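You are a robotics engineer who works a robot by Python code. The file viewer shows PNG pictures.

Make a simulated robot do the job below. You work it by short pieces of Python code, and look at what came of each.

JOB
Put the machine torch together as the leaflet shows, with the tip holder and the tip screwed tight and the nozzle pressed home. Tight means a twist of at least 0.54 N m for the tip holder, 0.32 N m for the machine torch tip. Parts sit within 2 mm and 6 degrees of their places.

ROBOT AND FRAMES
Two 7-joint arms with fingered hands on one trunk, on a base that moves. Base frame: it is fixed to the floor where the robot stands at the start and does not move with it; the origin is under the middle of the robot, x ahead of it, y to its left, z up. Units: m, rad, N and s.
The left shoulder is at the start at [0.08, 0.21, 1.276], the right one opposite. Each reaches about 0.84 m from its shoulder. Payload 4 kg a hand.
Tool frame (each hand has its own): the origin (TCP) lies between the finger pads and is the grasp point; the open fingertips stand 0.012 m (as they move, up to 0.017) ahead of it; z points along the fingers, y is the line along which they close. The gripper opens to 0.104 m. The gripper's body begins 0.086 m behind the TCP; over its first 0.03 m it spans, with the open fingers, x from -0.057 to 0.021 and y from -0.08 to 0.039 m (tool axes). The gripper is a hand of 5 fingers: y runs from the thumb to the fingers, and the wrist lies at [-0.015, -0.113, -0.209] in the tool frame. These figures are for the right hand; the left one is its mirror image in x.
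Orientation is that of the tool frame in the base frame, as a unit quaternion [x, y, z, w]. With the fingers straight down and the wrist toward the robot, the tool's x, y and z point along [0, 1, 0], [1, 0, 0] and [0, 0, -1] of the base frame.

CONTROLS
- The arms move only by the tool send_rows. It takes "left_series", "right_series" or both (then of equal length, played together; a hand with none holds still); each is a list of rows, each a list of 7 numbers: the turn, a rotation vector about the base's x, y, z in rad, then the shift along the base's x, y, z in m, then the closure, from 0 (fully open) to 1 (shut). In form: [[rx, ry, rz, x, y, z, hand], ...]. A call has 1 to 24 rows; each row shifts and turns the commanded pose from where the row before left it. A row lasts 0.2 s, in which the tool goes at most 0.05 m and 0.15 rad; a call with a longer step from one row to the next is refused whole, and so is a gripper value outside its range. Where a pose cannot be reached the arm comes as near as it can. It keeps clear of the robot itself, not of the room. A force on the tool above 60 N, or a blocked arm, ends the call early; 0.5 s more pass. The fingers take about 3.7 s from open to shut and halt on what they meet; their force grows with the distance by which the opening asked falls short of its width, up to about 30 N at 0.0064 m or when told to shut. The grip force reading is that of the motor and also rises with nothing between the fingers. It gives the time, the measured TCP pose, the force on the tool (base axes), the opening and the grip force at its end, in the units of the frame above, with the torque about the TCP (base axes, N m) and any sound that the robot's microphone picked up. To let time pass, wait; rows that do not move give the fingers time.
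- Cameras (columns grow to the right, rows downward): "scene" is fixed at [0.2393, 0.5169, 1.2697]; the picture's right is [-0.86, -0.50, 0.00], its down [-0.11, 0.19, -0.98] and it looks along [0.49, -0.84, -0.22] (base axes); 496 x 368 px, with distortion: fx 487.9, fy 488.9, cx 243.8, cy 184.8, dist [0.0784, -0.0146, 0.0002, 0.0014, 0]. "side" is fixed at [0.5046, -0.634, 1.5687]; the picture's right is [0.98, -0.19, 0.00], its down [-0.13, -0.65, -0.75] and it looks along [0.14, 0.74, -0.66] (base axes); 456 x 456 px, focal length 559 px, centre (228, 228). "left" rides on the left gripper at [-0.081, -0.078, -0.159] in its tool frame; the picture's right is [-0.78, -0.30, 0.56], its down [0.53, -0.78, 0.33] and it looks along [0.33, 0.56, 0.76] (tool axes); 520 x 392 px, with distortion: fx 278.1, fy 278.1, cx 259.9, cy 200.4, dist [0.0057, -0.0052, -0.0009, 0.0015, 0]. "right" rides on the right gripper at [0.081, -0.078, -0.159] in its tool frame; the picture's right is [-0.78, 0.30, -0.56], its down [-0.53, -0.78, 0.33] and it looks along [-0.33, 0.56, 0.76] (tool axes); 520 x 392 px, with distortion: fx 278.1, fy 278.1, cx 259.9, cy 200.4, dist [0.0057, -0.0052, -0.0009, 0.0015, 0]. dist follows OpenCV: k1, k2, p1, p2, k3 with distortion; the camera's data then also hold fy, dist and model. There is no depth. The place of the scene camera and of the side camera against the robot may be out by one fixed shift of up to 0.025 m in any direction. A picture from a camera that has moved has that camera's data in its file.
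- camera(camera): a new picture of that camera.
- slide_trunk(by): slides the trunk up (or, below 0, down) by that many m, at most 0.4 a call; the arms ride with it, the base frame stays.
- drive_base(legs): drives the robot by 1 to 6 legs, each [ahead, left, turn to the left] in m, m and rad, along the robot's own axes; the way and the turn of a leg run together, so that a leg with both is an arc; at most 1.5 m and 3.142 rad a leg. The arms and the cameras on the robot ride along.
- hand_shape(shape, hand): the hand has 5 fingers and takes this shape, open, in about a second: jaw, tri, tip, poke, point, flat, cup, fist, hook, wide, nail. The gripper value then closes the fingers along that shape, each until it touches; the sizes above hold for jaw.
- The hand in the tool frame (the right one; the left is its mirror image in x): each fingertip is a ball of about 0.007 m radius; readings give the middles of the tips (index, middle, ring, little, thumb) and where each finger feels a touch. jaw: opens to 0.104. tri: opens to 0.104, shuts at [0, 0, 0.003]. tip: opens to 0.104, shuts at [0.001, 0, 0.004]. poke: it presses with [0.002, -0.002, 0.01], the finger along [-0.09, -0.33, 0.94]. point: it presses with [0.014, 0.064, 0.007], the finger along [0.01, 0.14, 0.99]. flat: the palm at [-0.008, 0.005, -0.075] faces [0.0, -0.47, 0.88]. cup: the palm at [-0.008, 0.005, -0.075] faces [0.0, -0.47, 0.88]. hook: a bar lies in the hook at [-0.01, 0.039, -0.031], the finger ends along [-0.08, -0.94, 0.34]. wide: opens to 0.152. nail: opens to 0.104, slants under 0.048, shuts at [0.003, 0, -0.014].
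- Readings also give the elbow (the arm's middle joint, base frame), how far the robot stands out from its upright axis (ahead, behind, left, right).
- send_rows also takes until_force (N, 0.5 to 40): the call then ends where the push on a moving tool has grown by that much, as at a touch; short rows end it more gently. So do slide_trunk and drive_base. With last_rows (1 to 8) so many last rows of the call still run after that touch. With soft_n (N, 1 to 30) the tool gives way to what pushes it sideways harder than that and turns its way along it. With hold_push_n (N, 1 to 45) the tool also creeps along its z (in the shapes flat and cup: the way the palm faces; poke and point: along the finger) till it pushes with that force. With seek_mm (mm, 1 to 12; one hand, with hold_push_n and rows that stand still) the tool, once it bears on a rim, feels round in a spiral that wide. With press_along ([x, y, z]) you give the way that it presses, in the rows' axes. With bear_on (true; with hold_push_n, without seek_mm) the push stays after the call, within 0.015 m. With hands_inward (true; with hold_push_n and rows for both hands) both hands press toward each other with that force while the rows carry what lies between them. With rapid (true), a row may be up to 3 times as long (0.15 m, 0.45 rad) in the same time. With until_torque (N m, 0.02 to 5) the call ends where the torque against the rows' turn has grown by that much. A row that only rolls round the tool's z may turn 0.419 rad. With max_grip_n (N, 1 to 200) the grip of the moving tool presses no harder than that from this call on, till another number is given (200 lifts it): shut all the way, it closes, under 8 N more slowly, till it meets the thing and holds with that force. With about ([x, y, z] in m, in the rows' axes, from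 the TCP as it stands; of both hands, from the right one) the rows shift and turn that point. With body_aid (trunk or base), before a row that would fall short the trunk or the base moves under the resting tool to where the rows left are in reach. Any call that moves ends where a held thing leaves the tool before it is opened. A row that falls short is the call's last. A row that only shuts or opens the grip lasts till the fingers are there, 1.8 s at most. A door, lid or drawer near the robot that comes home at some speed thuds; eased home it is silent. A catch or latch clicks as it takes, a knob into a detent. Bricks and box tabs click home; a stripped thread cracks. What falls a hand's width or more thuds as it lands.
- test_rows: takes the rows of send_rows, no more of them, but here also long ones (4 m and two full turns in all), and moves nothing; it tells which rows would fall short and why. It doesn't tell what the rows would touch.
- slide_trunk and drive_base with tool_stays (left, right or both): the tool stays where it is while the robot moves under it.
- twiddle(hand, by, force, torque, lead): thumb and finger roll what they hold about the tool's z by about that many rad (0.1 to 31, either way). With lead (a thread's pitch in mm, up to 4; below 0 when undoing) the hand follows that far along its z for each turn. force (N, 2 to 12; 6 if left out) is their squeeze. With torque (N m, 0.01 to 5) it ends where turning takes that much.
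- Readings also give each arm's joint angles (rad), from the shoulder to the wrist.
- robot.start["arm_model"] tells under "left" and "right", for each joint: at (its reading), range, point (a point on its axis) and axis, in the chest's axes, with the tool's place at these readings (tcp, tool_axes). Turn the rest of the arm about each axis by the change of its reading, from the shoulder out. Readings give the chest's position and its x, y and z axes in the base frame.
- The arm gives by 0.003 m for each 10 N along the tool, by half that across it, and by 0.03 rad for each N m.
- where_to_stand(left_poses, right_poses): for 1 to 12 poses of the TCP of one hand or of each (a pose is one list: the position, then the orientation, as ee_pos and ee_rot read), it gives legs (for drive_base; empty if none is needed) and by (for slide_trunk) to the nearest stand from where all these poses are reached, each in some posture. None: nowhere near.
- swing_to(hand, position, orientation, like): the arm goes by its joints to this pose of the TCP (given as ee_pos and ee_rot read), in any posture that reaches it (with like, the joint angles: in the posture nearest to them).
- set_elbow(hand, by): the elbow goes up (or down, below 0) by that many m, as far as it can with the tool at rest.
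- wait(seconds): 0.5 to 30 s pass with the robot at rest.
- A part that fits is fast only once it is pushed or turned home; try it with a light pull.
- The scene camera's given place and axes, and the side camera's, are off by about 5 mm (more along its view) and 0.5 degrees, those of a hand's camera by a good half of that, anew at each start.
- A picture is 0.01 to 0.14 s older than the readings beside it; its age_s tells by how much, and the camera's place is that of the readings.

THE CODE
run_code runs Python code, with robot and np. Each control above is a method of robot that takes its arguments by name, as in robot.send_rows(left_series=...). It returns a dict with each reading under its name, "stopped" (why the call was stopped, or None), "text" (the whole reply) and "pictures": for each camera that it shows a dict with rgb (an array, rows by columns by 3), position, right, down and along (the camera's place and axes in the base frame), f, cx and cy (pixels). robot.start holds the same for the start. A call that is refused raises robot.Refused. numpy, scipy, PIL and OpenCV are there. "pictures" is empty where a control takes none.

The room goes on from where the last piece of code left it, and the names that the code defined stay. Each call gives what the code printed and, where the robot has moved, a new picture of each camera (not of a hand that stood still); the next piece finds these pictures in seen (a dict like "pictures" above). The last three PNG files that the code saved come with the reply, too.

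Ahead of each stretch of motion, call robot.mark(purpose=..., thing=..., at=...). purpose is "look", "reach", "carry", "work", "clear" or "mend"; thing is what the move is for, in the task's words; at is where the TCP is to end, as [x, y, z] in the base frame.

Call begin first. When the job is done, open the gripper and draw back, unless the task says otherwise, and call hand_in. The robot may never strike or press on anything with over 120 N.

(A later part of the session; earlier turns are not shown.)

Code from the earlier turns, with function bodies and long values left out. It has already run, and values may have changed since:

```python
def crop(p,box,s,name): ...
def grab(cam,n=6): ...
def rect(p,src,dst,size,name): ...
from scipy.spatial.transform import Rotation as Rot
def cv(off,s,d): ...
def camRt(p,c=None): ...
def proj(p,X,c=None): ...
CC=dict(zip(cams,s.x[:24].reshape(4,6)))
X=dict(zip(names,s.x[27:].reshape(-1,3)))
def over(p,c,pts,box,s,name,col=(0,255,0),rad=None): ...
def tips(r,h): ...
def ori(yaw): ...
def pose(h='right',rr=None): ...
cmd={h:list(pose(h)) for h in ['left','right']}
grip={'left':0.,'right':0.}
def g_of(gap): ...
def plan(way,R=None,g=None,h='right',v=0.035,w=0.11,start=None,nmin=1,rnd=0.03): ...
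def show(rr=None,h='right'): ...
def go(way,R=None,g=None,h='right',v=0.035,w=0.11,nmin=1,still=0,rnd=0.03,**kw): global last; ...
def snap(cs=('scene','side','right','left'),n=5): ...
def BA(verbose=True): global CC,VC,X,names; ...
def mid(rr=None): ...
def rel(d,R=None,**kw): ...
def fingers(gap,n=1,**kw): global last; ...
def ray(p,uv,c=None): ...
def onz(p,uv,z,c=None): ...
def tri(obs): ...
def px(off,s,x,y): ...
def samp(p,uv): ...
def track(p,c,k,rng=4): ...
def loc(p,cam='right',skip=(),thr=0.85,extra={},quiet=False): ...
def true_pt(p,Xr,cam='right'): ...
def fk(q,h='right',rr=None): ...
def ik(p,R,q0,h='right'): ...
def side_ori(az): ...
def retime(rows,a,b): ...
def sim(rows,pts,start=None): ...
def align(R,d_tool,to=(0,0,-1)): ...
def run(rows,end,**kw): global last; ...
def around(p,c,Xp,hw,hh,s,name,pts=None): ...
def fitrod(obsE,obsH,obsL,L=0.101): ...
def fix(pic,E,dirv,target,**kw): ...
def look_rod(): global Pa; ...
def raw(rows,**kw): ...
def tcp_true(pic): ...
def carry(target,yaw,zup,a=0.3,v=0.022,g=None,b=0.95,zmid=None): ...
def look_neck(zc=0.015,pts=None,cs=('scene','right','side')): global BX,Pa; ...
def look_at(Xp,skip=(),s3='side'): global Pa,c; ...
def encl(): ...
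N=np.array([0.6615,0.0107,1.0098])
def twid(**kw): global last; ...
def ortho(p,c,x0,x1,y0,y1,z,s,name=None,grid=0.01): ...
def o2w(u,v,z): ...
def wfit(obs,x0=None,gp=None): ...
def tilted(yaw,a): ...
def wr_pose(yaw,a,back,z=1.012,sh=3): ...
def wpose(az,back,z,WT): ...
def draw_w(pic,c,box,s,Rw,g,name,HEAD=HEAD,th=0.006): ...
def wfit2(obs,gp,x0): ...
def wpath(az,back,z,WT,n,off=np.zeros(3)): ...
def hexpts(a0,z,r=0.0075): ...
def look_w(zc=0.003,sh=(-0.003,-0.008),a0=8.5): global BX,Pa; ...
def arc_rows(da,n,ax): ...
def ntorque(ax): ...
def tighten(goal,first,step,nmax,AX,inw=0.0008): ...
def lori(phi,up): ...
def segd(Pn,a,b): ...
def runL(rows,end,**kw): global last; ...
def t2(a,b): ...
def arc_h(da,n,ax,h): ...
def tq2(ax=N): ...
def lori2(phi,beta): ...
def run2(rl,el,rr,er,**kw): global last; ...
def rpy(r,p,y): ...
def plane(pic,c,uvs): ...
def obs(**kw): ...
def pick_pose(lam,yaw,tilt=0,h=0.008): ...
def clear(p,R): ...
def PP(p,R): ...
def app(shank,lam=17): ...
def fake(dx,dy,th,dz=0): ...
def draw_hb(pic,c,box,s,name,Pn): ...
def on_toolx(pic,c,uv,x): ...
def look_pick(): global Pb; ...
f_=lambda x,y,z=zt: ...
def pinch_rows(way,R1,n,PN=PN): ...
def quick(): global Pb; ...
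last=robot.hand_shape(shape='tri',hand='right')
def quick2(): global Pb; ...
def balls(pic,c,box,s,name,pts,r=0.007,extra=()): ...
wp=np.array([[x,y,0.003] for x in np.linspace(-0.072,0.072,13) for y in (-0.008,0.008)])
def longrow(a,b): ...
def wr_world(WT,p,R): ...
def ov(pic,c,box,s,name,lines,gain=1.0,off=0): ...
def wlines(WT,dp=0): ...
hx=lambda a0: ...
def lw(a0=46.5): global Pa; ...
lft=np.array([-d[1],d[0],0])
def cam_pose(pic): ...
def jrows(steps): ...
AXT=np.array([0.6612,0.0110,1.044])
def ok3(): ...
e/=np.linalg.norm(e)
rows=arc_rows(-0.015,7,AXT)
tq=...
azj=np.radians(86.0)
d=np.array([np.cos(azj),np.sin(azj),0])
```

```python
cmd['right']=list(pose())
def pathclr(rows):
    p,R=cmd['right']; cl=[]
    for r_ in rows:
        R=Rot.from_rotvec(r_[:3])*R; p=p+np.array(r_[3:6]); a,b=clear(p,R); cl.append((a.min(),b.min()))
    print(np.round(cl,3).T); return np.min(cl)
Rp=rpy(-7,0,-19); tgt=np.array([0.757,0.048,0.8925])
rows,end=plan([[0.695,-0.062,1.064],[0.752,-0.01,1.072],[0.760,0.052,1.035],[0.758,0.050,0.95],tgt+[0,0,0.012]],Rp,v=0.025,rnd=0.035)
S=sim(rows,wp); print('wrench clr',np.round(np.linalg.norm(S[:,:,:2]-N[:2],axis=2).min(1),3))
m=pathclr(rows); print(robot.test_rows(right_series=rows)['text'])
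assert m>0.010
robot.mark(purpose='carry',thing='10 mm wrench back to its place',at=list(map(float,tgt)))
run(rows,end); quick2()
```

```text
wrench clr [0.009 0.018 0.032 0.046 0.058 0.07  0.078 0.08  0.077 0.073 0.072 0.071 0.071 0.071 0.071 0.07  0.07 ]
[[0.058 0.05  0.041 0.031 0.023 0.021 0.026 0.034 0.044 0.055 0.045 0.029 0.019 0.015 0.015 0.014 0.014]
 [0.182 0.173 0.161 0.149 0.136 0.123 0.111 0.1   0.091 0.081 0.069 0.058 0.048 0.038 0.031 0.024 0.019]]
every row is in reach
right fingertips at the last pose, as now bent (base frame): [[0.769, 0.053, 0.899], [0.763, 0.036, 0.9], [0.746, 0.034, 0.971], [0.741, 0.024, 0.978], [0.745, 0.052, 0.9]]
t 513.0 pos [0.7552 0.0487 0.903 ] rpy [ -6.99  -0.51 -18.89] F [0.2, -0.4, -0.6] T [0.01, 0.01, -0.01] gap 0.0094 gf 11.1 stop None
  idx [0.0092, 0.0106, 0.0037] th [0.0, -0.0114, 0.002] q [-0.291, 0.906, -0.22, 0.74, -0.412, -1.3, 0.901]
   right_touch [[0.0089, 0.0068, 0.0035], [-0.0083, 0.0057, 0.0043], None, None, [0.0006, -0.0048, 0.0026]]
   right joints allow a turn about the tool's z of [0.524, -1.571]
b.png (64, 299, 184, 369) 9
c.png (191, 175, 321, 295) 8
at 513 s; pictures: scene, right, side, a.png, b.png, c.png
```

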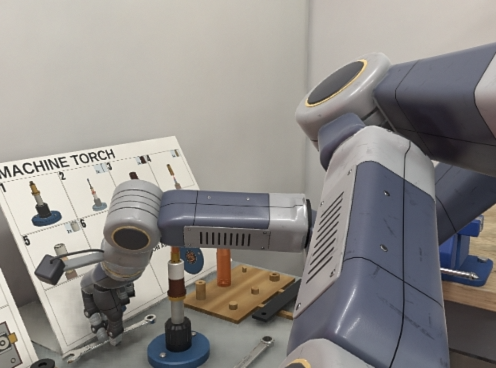

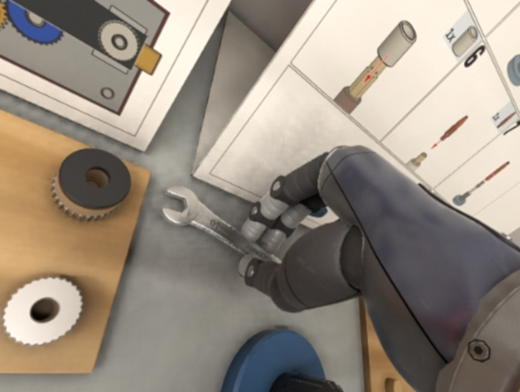

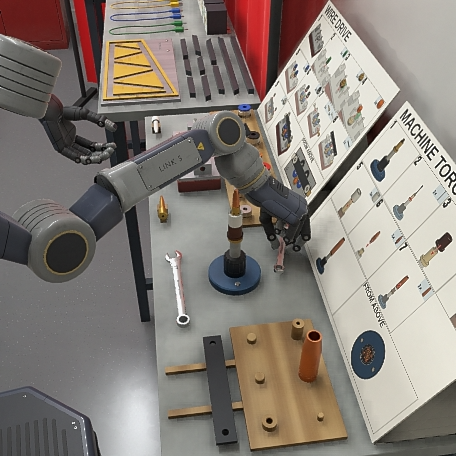

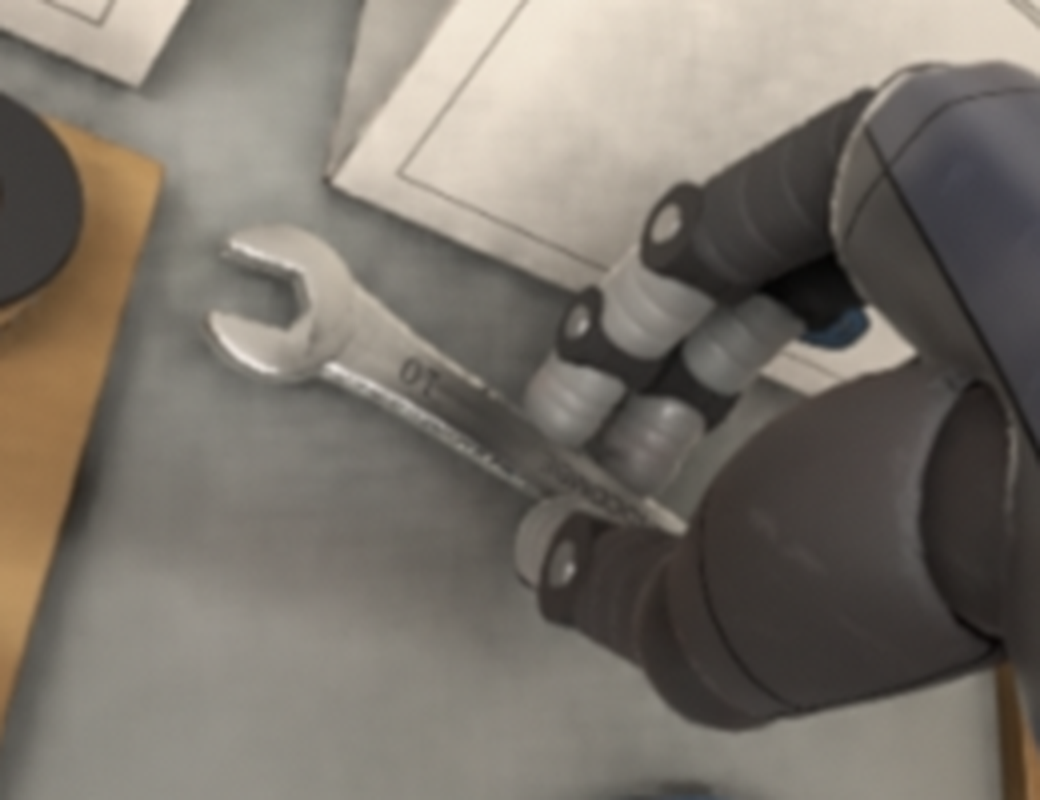

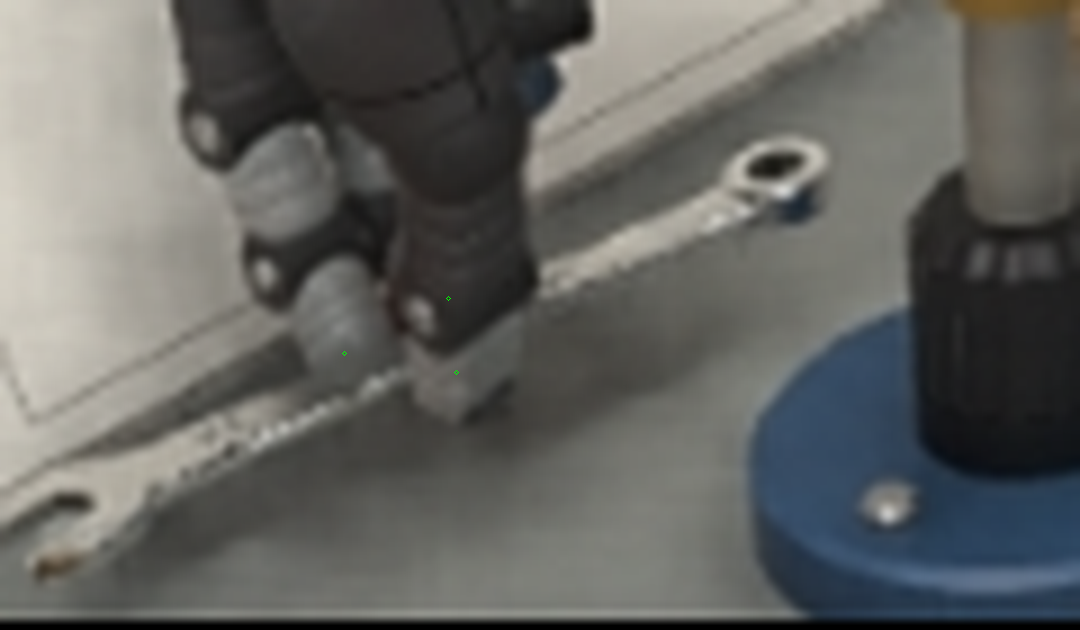

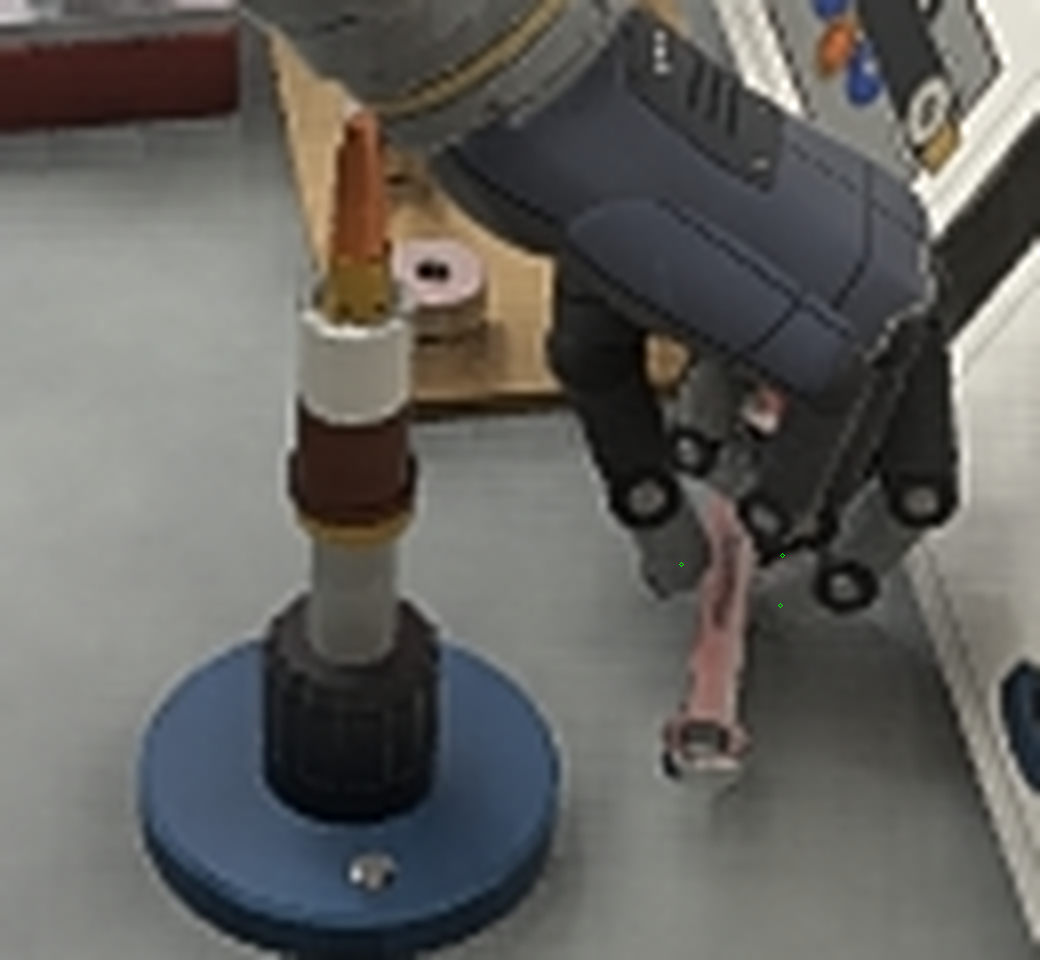

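```python
raw([[0,0,0,0.0003,-0.0003,-0.0027]]*4,until_force=2.0)
robot.mark(purpose='clear',thing='10 mm wrench',at=[0.757,0.048,0.893])
fingers(0.022,1)
quick2()
print(X['noz'])
for yaw in (0,15,30):
    Rn=rpy(0,0,yaw); seq=[cmd['right'],(np.array([0.76,0.05,1.04]),cmd['right'][1]),(X['noz']+[0,0,0.03],Rn),(X['noz']+[0,0,-0.033],Rn),(np.r_[X['noz'][:2],1.05],Rn),(np.r_[N[:2],1.145],Rn),(np.r_[N[:2],1.035],Rn)]
    print(yaw,robot.test_rows(right_series=[longrow(a,b) for a,b in zip(seq,seq[1:])])['text'].split('right fingertips')[0])
```

```text
t 514.6 pos [0.7569 0.0485 0.8934] rpy [ -6.99  -0.51 -18.89] F [0.1, 0.6, 0.6] T [-0.01, 0.0, -0.01] gap 0.0107 gf 11.7 stop stopped in row 4 (right hand): the force on the tool changed by as much as was asked; the commanded pose now lies on the row's line, as far along as the tool got
  idx [0.0092, 0.0106, 0.0037] th [0.0014, -0.0106, 0.0019] q [-0.291, 0.906, -0.222, 0.703, -0.415, -1.267, 0.918]
   right_touch [[0.0086, 0.0071, 0.0038], [-0.009, 0.0059, 0.0034], None, None, [-0.0001, -0.0048, 0.0018]]
   right joints allow a turn about the tool's z of [0.524, -1.571]
   stopped in row 4 (right hand) the force on the tool changed by as much as was asked; the commanded pose now lies on the row's line, as far along as the tool got
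t 515.8 pos [0.757  0.0484 0.8934] rpy [ -6.99  -0.51 -18.89] F [0.0, 0.1, 0.3] T [-0.01, 0.02, 0.0] gap 0.0205 gf 0.0 stop None
  idx [0.0087, 0.0167, 0.0026] th [0.0002, -0.016, 0.0029] q [-0.291, 0.906, -0.222, 0.703, -0.415, -1.267, 0.918]
   left_mean force [-0.03, -0.04, 0.06]
   right_mean force [-0.1, -0.04, 0.17]
   right joints allow a turn about the tool's z of [0.524, -1.571]
b.png (64, 299, 184, 369) 9
c.png (191, 175, 321, 295) 8
[ 0.7239 -0.2075  0.9784]
0 every row is in reach

15 every row is in reach

30 every row is in reach
at 516 s; pictures: scene, right, side, a.png, b.png, c.png
```

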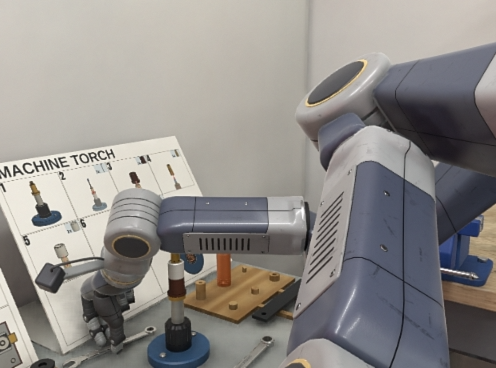

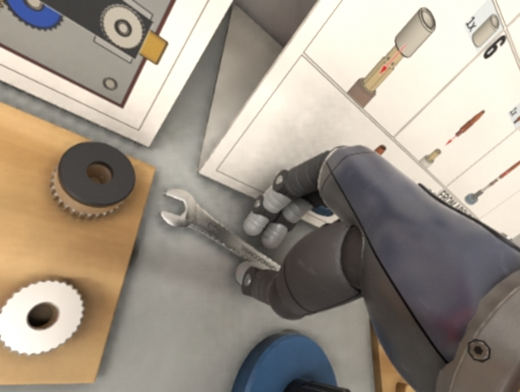

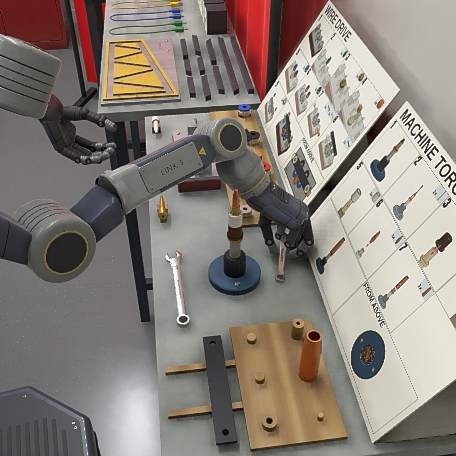

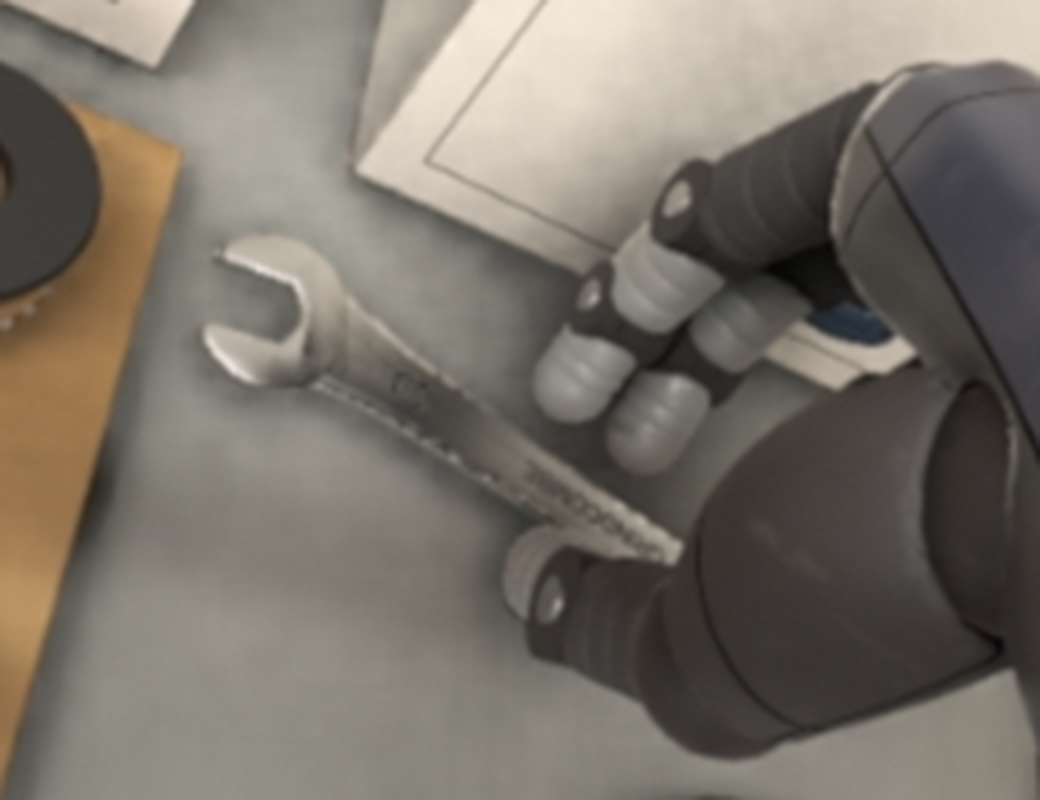

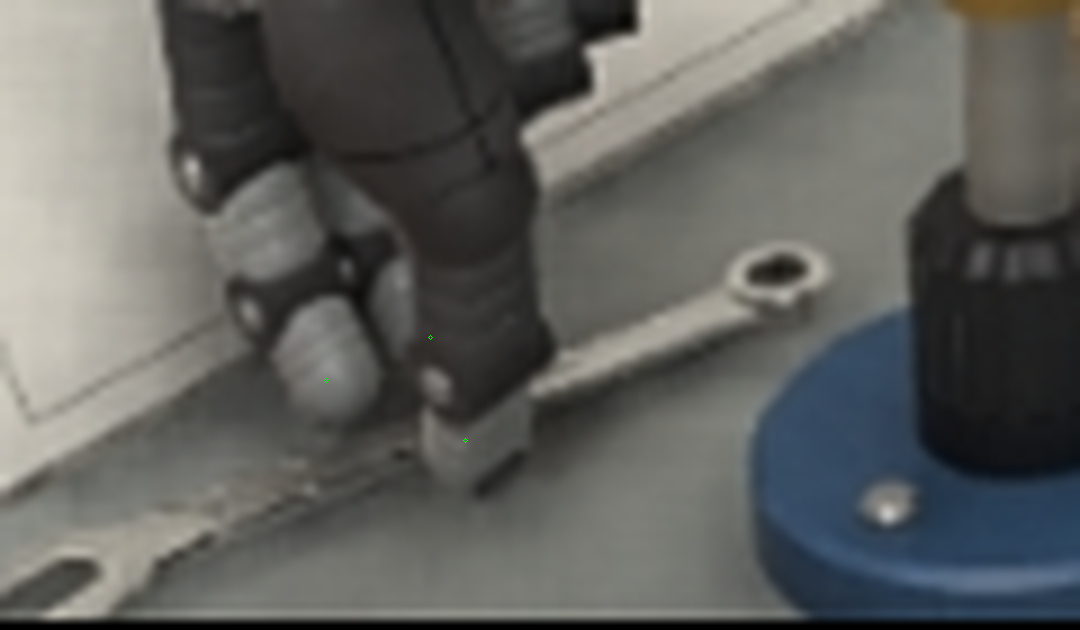

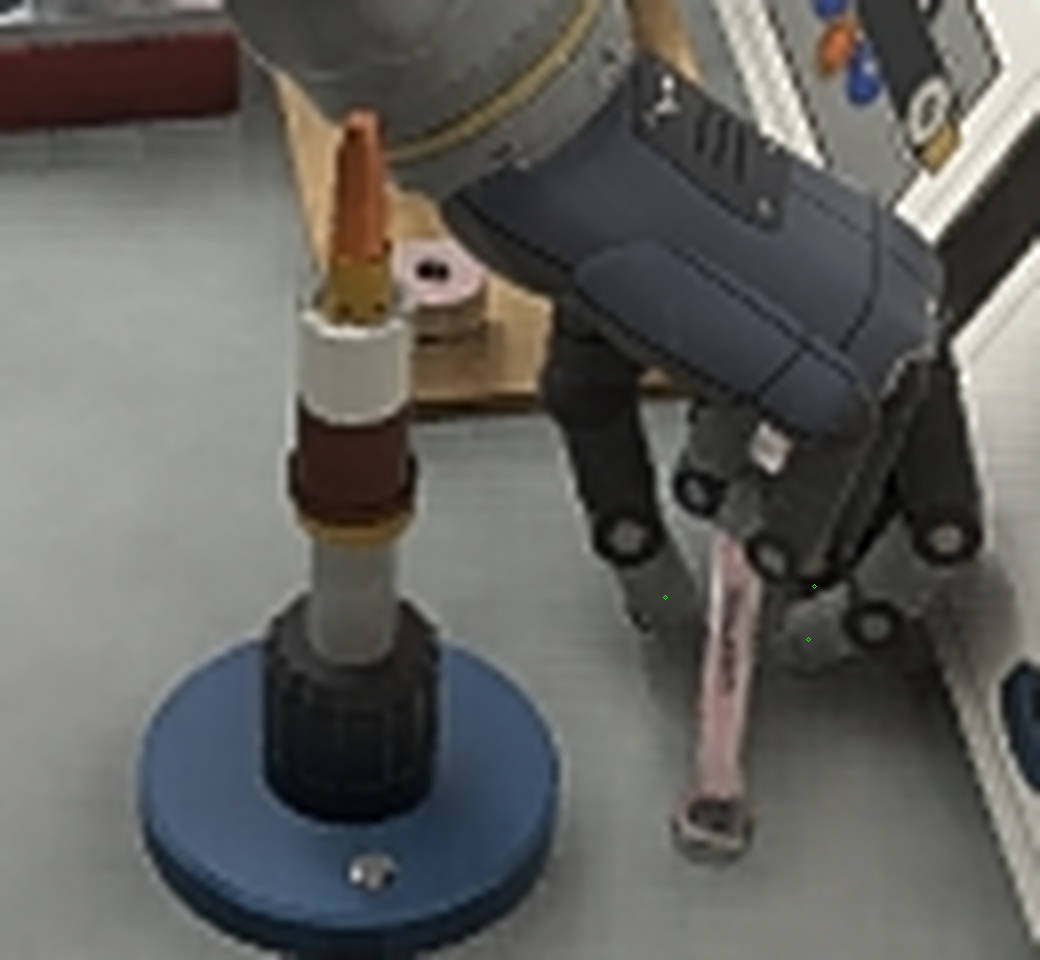

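```python
Rn=rpy(0,0,10); Gz=np.r_[X['noz'][:2],0.949]-Rn.apply([0,0.001,0])
rows,end=plan([[0.760,0.050,1.035],[0.752,-0.04,1.06],np.r_[Gz[:2],1.04],Gz],Rn,g_of(0.046),v=0.03,rnd=0.04)
for r_ in rows[:2]: r_[6]=grip['right']
m=pathclr(rows); print(len(rows)); assert m>0.012
robot.mark(purpose='reach',thing='nozzle',at=list(map(float,Gz)))
run(rows,end)
Pn=snap(('scene','right','side'),n=4); tp=tips(last,'right')[[0,1,4]]; print(tp)
axp=[np.r_[X['noz'][:2],z] for z in (0.889,0.92,0.946,0.9784)]
around(Pn['right'],CC['right'],Gz,70,60,7,'a.png',axp)
around(Pn['scene'],CC['scene'],Gz,40,45,10,'b.png',axp+list(tp))
around(Pn['side'],CC['side'],Gz,50,55,8,'c.png',axp+list(tp))
```

```text
[[0.014 0.013 0.012 0.014 0.024 0.041 0.046 0.032 0.028 0.04  0.06  0.085 0.111 0.132 0.145 0.152 0.149 0.14  0.134 0.13  0.127]
 [0.02  0.026 0.035 0.045 0.055 0.067 0.079 0.088 0.092 0.096 0.099 0.1   0.101 0.103 0.104 0.1   0.091 0.082 0.073 0.066 0.061]]
21
t 520.5 pos [ 0.7213 -0.2078  0.9481] rpy [-0.3   0.35  9.82] F [0.2, 0.2, 0.3] T [-0.02, 0.0, 0.02] gap 0.0456 gf 0.1 stop None
  idx [0.0084, 0.0295, 0.004] th [-0.0002, -0.0309, 0.002] q [0.302, 0.651, 0.044, 1.318, 0.215, -1.372, -0.387]
   right joints allow a turn about the tool's z of [2.269, -1.396]
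[[ 0.7489 -0.1945  0.9439]
 [ 0.7512 -0.2118  0.944 ]
 [ 0.6909 -0.2133  0.9463]]
a.png (188, 188, 328, 308) 7
b.png (183, 208, 263, 298) 10
c.png (260, 294, 360, 404) 8
at 520 s; pictures: scene, right, side, a.png, b.png, c.png
```

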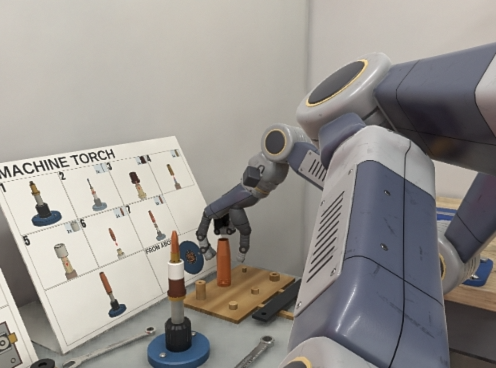

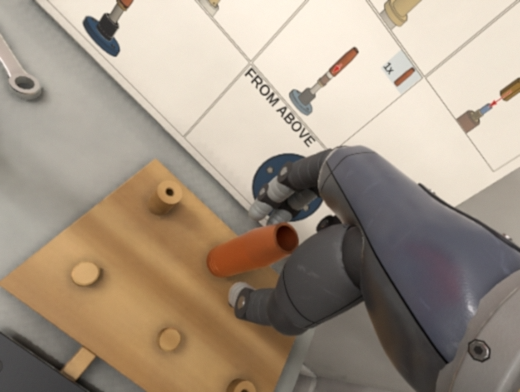

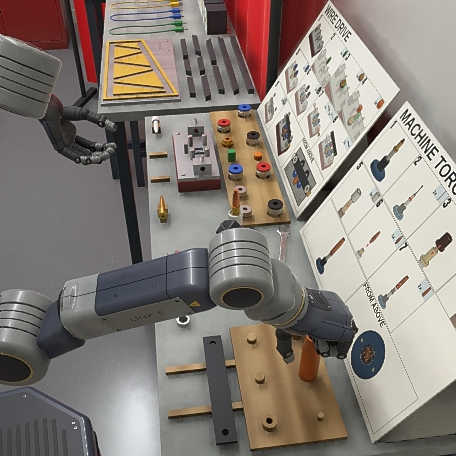

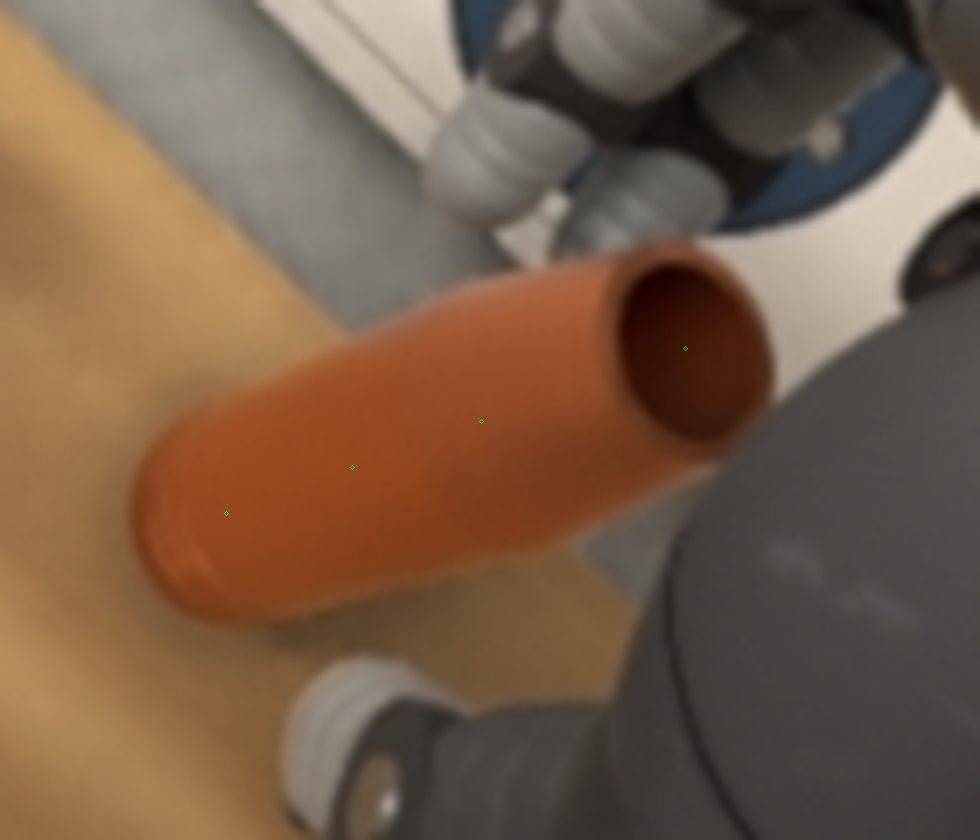

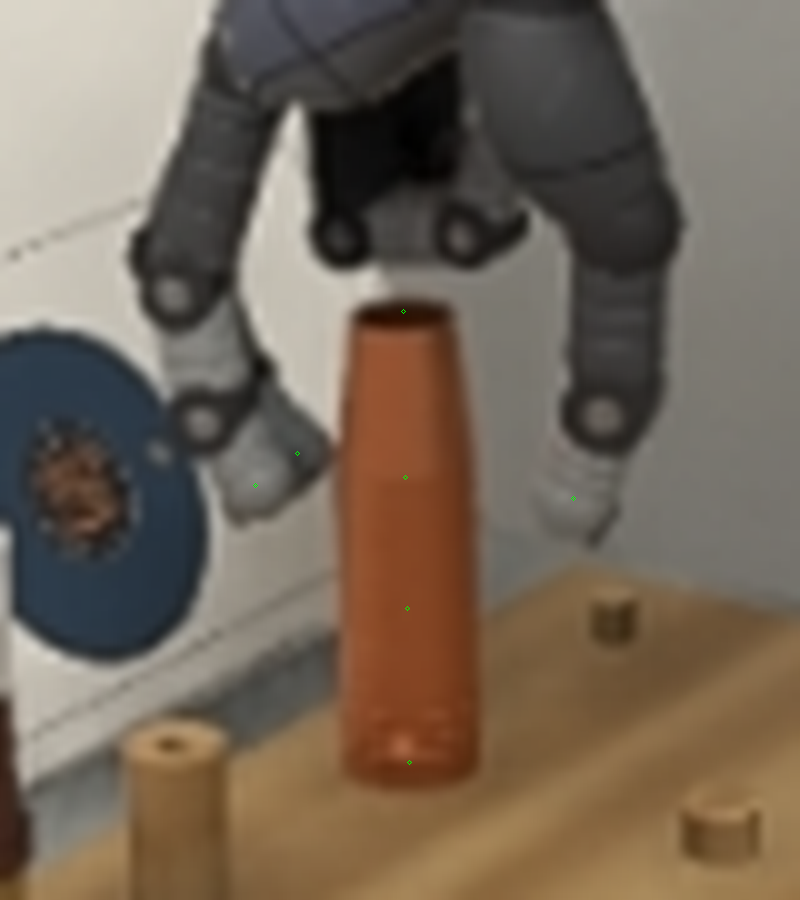

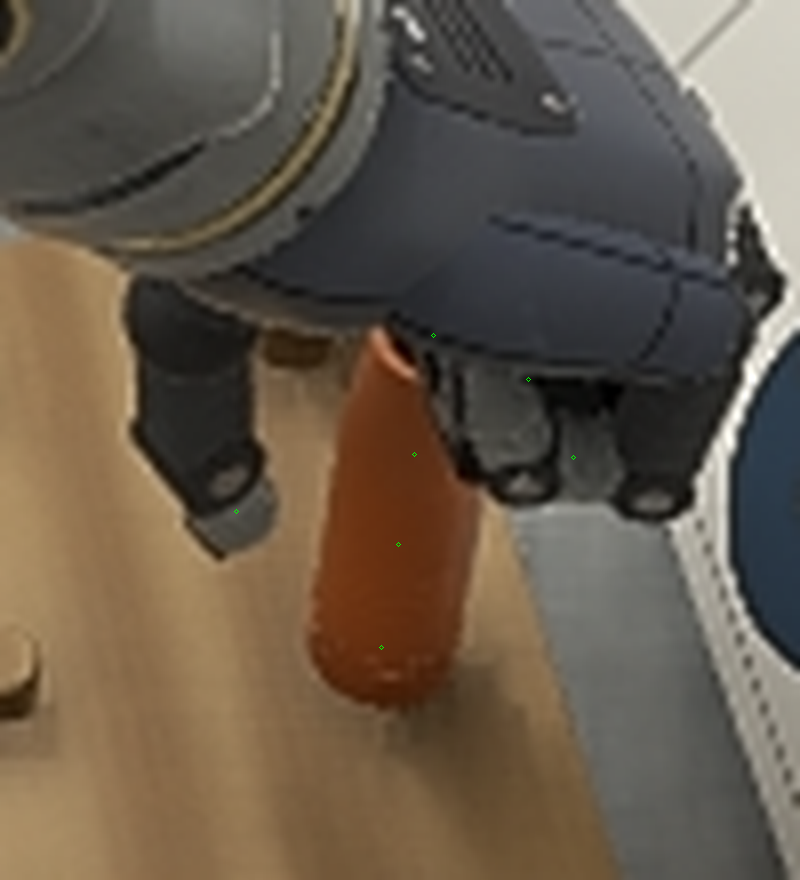

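```python
raw([[0,0,0,0.001,-0.0002,0,g_of(0.032)],[0,0,0,0,0,0,1.0],[0,0,0,0,0,0,1.0]],max_grip_n=6)
encl()
def lookn(C,axp):
    global Pn
    Pn=snap(('scene','right','side'),n=4)
    around(Pn['right'],CC['right'],C,70,60,7,'a.png',axp)
    around(Pn['scene'],CC['scene'],C,40,45,10,'b.png',axp)
    around(Pn['side'],CC['side'],C,50,55,8,'c.png',axp)
lookn(Gz,axp)
```

```text
t 522.6 pos [ 0.7225 -0.2094  0.9478] rpy [-0.13  0.34  9.82] F [0.9, 0.6, 0.1] T [0.0, 0.0, -0.03] gap 0.0203 gf 6.0 stop None
  idx [0.008, 0.0151, 0.0045] th [0.0001, -0.0208, 0.0034] q [0.304, 0.656, 0.044, 1.309, 0.215, -1.368, -0.389]
   left_mean force [-0.09, 0.0, 0.27]
   right_mean force [0.09, 0.26, -0.05]
   right_touch [[0.0071, 0.0098, 0.0051], [-0.0049, 0.0116, 0.0044], None, None, [0.0001, -0.0152, 0.0021]]
   right joints allow a turn about the tool's z of [2.269, -1.396]
tips [[0.008, 0.0151, 0.0045], [-0.0088, 0.0149, 0.0033], [0.0001, -0.0208, 0.0034]]
centre [-0.0007 -0.0015] gaps [150.  54. 156.]
a.png (186, 190, 326, 310) 7
b.png (183, 208, 263, 298) 10
c.png (260, 294, 360, 404) 8
at 523 s; pictures: scene, right, side, a.png, b.png, c.png
```

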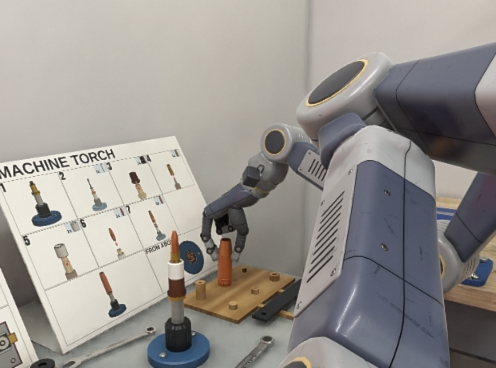

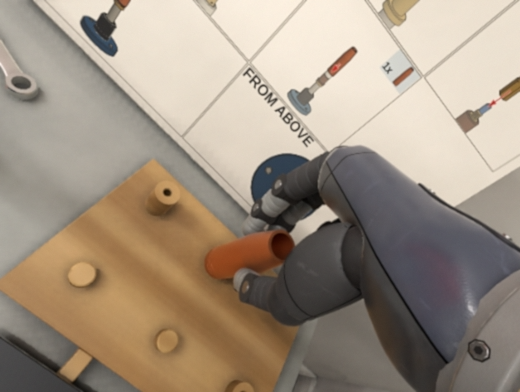

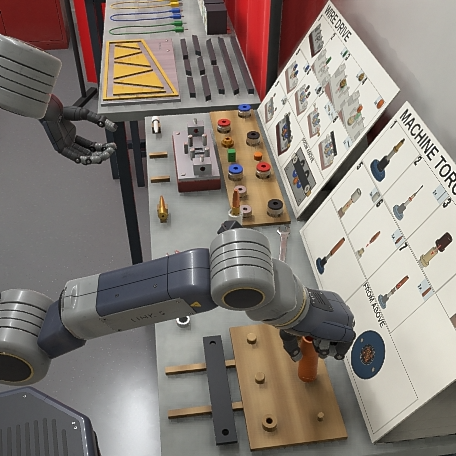

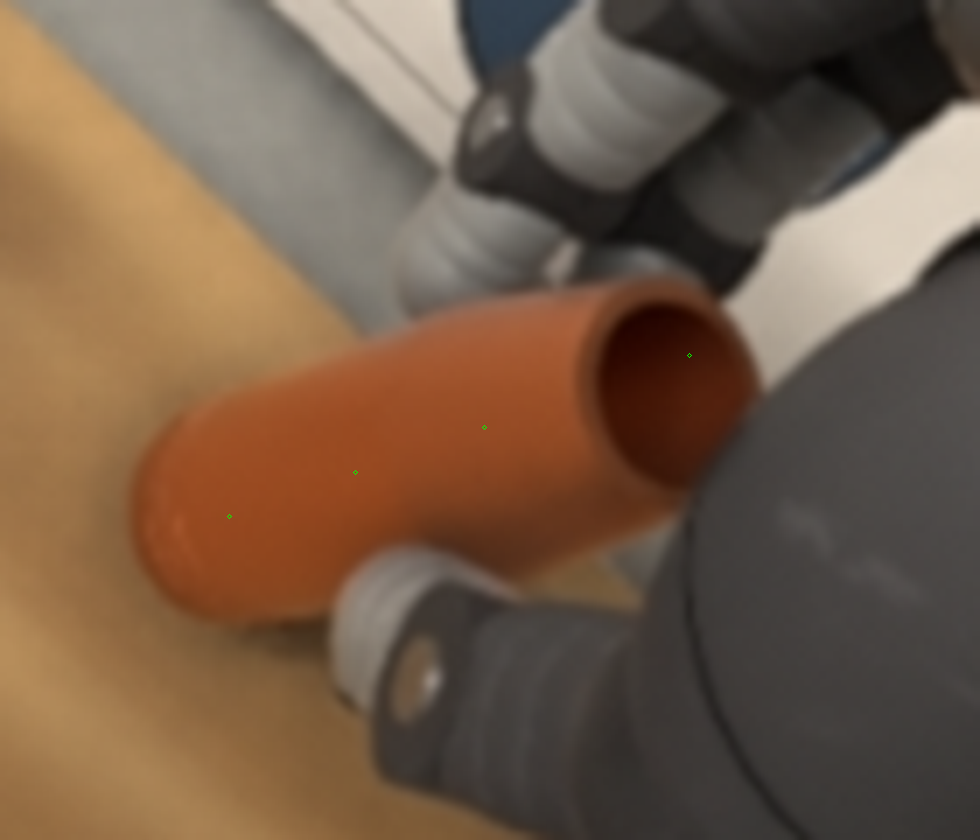

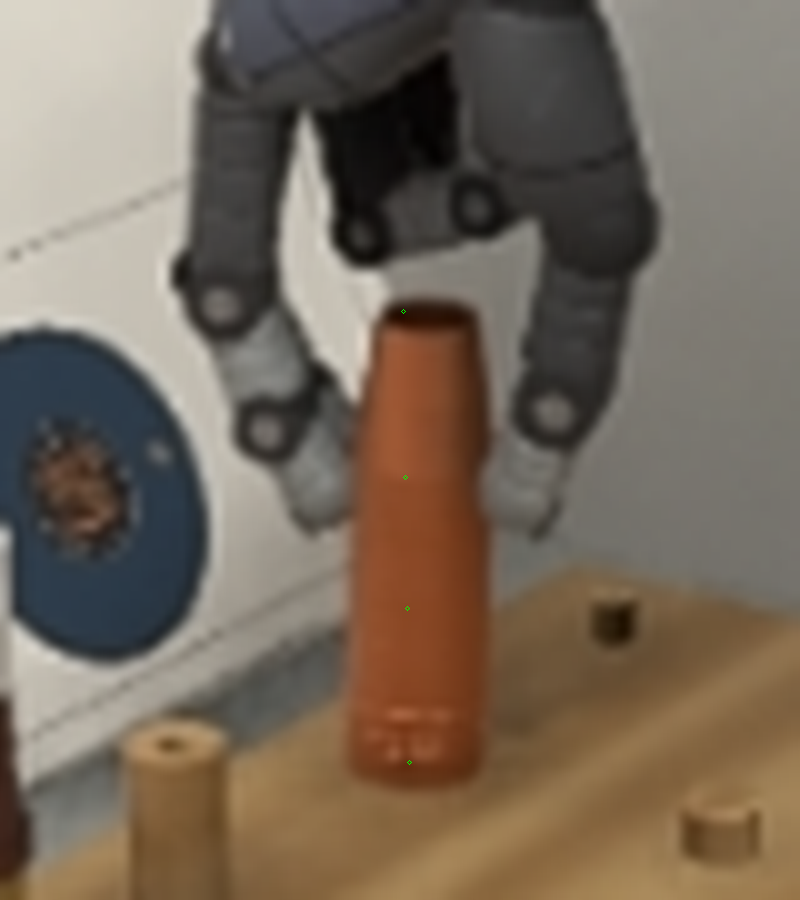

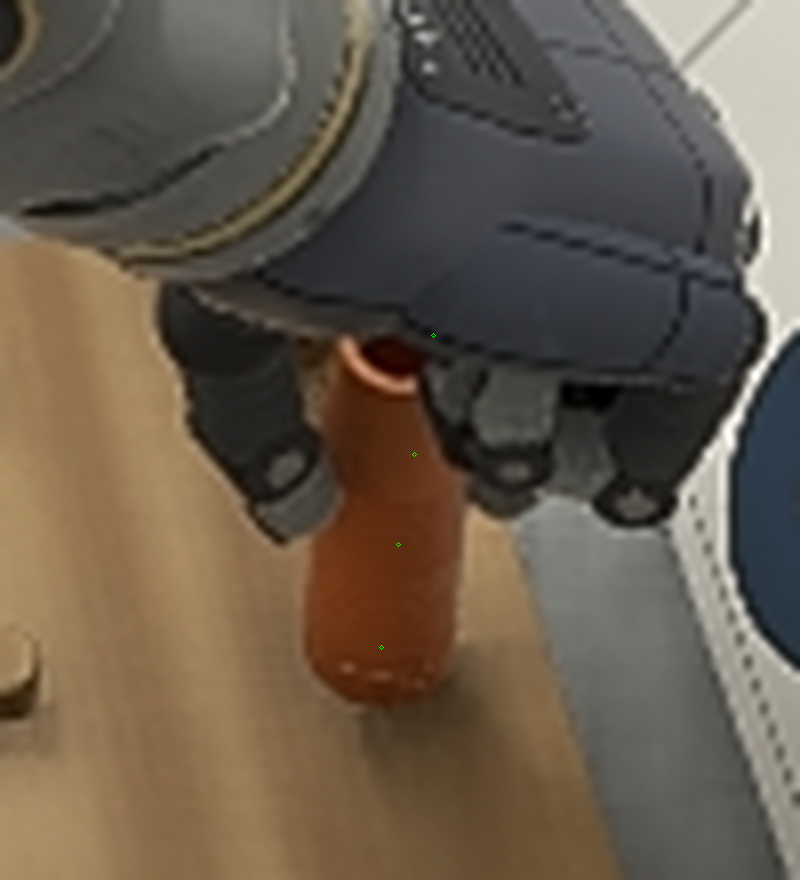

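```python
Rn2=rpy(0,2,10); NB=np.array([0.0,0.0,0.0588])
tgt=np.r_[N[:2],1.080]-Rn2.apply(NB); p=cmd['right'][0]
rows,end=plan([np.r_[p[:2],1.06],[0.69,-0.10,1.145],np.r_[tgt[:2],1.155],tgt],Rn2,v=0.024,rnd=0.04); rows=retime(rows,0.3,0.95)
S=sim(rows,NB[None])[:,0]; print(np.c_[np.linalg.norm(S[:,:2]-N[:2],axis=1),S[:,2]].round(3).T)
t_=robot.test_rows(right_series=rows)['text']; assert t_.startswith('every'),t_
robot.mark(purpose='carry',thing='nozzle',at=list(map(float,np.r_[N[:2],1.04])))
run(rows,end,max_grip_n=12); encl()
def lookn2(zc):
    global Pn,BN
    Pn=snap(('scene','right','side'),n=4); C=np.r_[N[:2],zc]; axp=[np.r_[N[:2],z] for z in np.arange(0.98,1.175,0.02)]
    BN=dict(right=(around(Pn['right'],CC['right'],C,80,60,7,'a.png',axp),7),scene=(around(Pn['scene'],CC['scene'],C,40,55,9,'b.png',axp),9),side=(around(Pn['side'],CC['side'],C,45,55,9,'c.png',axp),9))
lookn2(1.10)
```

```text
[[0.227 0.227 0.227 0.227 0.227 0.226 0.22  0.208 0.191 0.173 0.155 0.136 0.117 0.096 0.076 0.057 0.039 0.023 0.01  0.    0.   ]
 [0.899 0.91  0.924 0.939 0.957 0.976 0.996 1.014 1.028 1.042 1.056 1.069 1.079 1.086 1.09  1.091 1.093 1.094 1.093 1.088 1.08 ]]
t 527.1 pos [0.6634 0.0093 1.1382] rpy [ 0.18  2.1  10.07] F [-0.2, -0.3, -0.9] T [0.01, 0.0, 0.01] gap 0.018 gf 11.7 stop None
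  idx [0.0093, 0.014, 0.0038] th [0.001, -0.0195, 0.0036] q [-0.117, 0.991, -0.126, 1.557, 0.023, -1.937, 0.166]
   right_touch [[0.0076, 0.01, 0.0044], [-0.0054, 0.0102, 0.0055], None, None, [-0.0001, -0.0148, 0.0017]]
   right joints allow a turn about the tool's z of [0.873, -2.094]
tips [[0.0093, 0.014, 0.0038], [-0.0094, 0.0138, 0.0046], [0.001, -0.0195, 0.0036]]
centre [ 0.0009 -0.0015] gaps [151.  62. 146.]
a.png (149, 200, 309, 320) 7
b.png (133, 152, 213, 262) 9
c.png (190, 116, 280, 226) 9
at 527 s; pictures: scene, right, side, a.png, b.png, c.png
```

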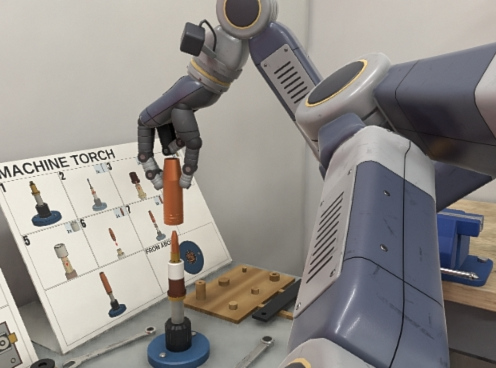

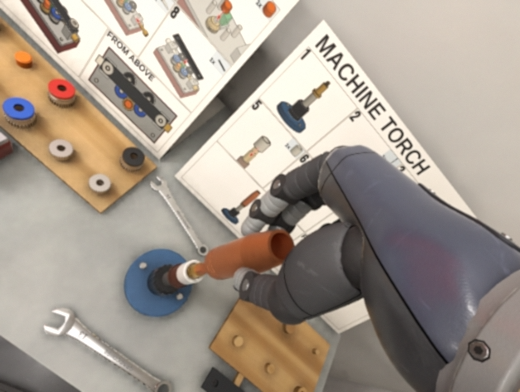

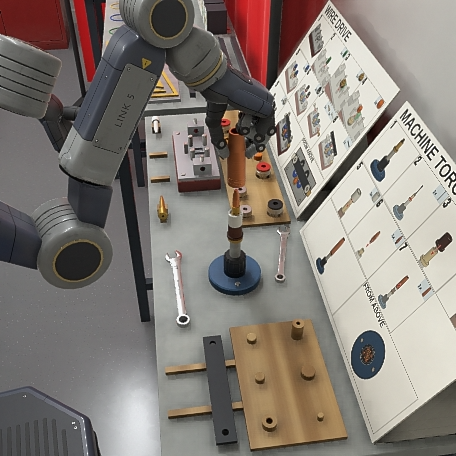

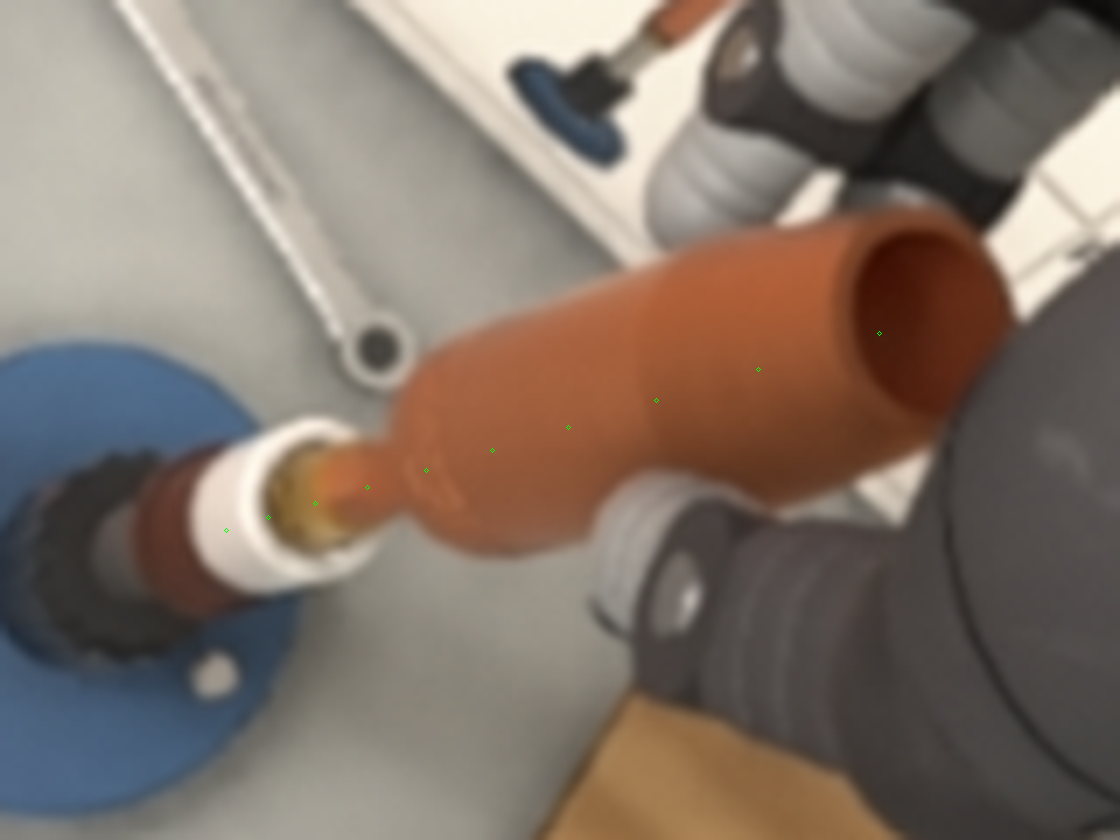

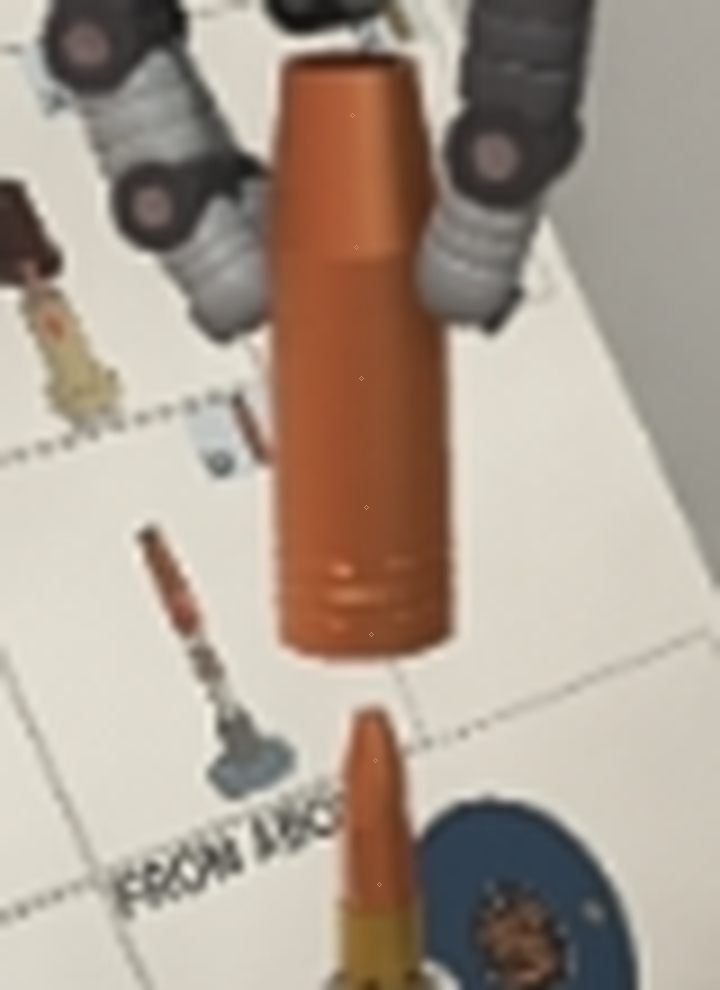

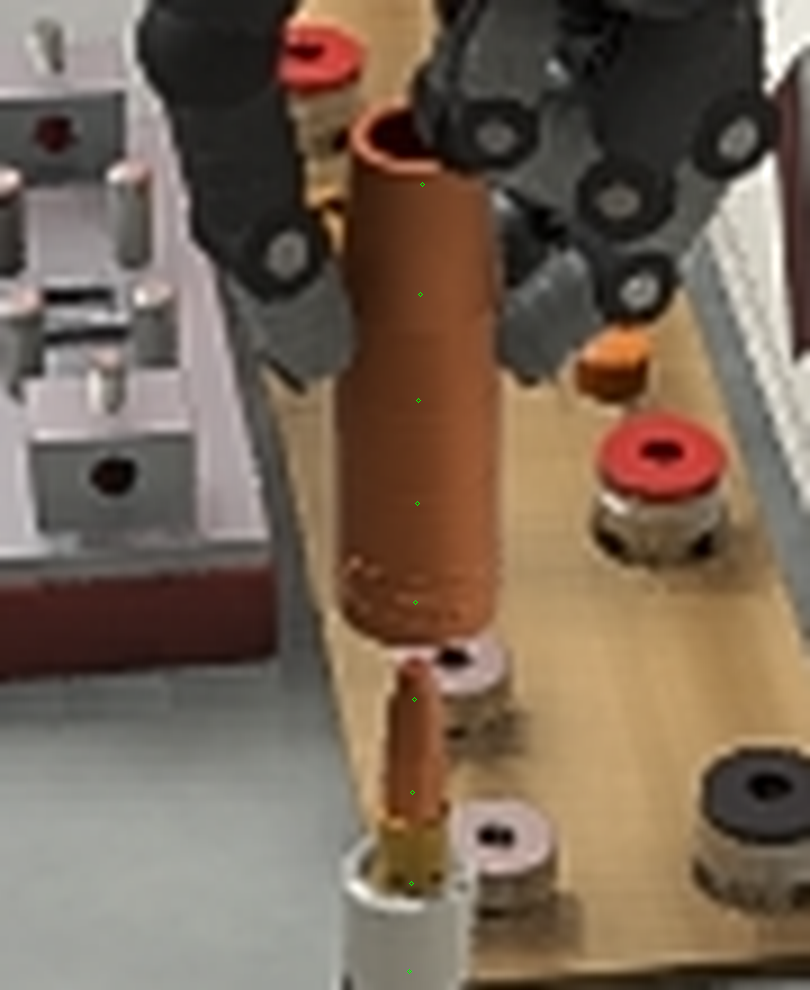

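```python
rel([-0.0002,0,-0.052],nmin=6,until_force=4)
lookn2(1.055)
```

```text
t 529.6 pos [0.663  0.0111 1.0864] rpy [ 0.19  2.1  10.14] F [-0.1, 0.8, -0.7] T [-0.03, 0.0, 0.03] gap 0.017 gf 11.8 stop None
  idx [0.0083, 0.0151, 0.0049] th [0.0015, -0.0205, 0.0029] q [-0.11, 0.846, -0.136, 1.585, 0.009, -1.82, 0.169]
   right_touch [[0.0077, 0.0106, 0.0045], [-0.0059, 0.0102, 0.005], None, None, [0.0011, -0.0149, 0.003]]
   right joints allow a turn about the tool's z of [1.222, -2.094]
a.png (155, 198, 315, 318) 7
b.png (134, 184, 214, 294) 9
c.png (190, 140, 280, 250) 9
at 530 s; pictures: scene, right, side, a.png, b.png, c.png
```

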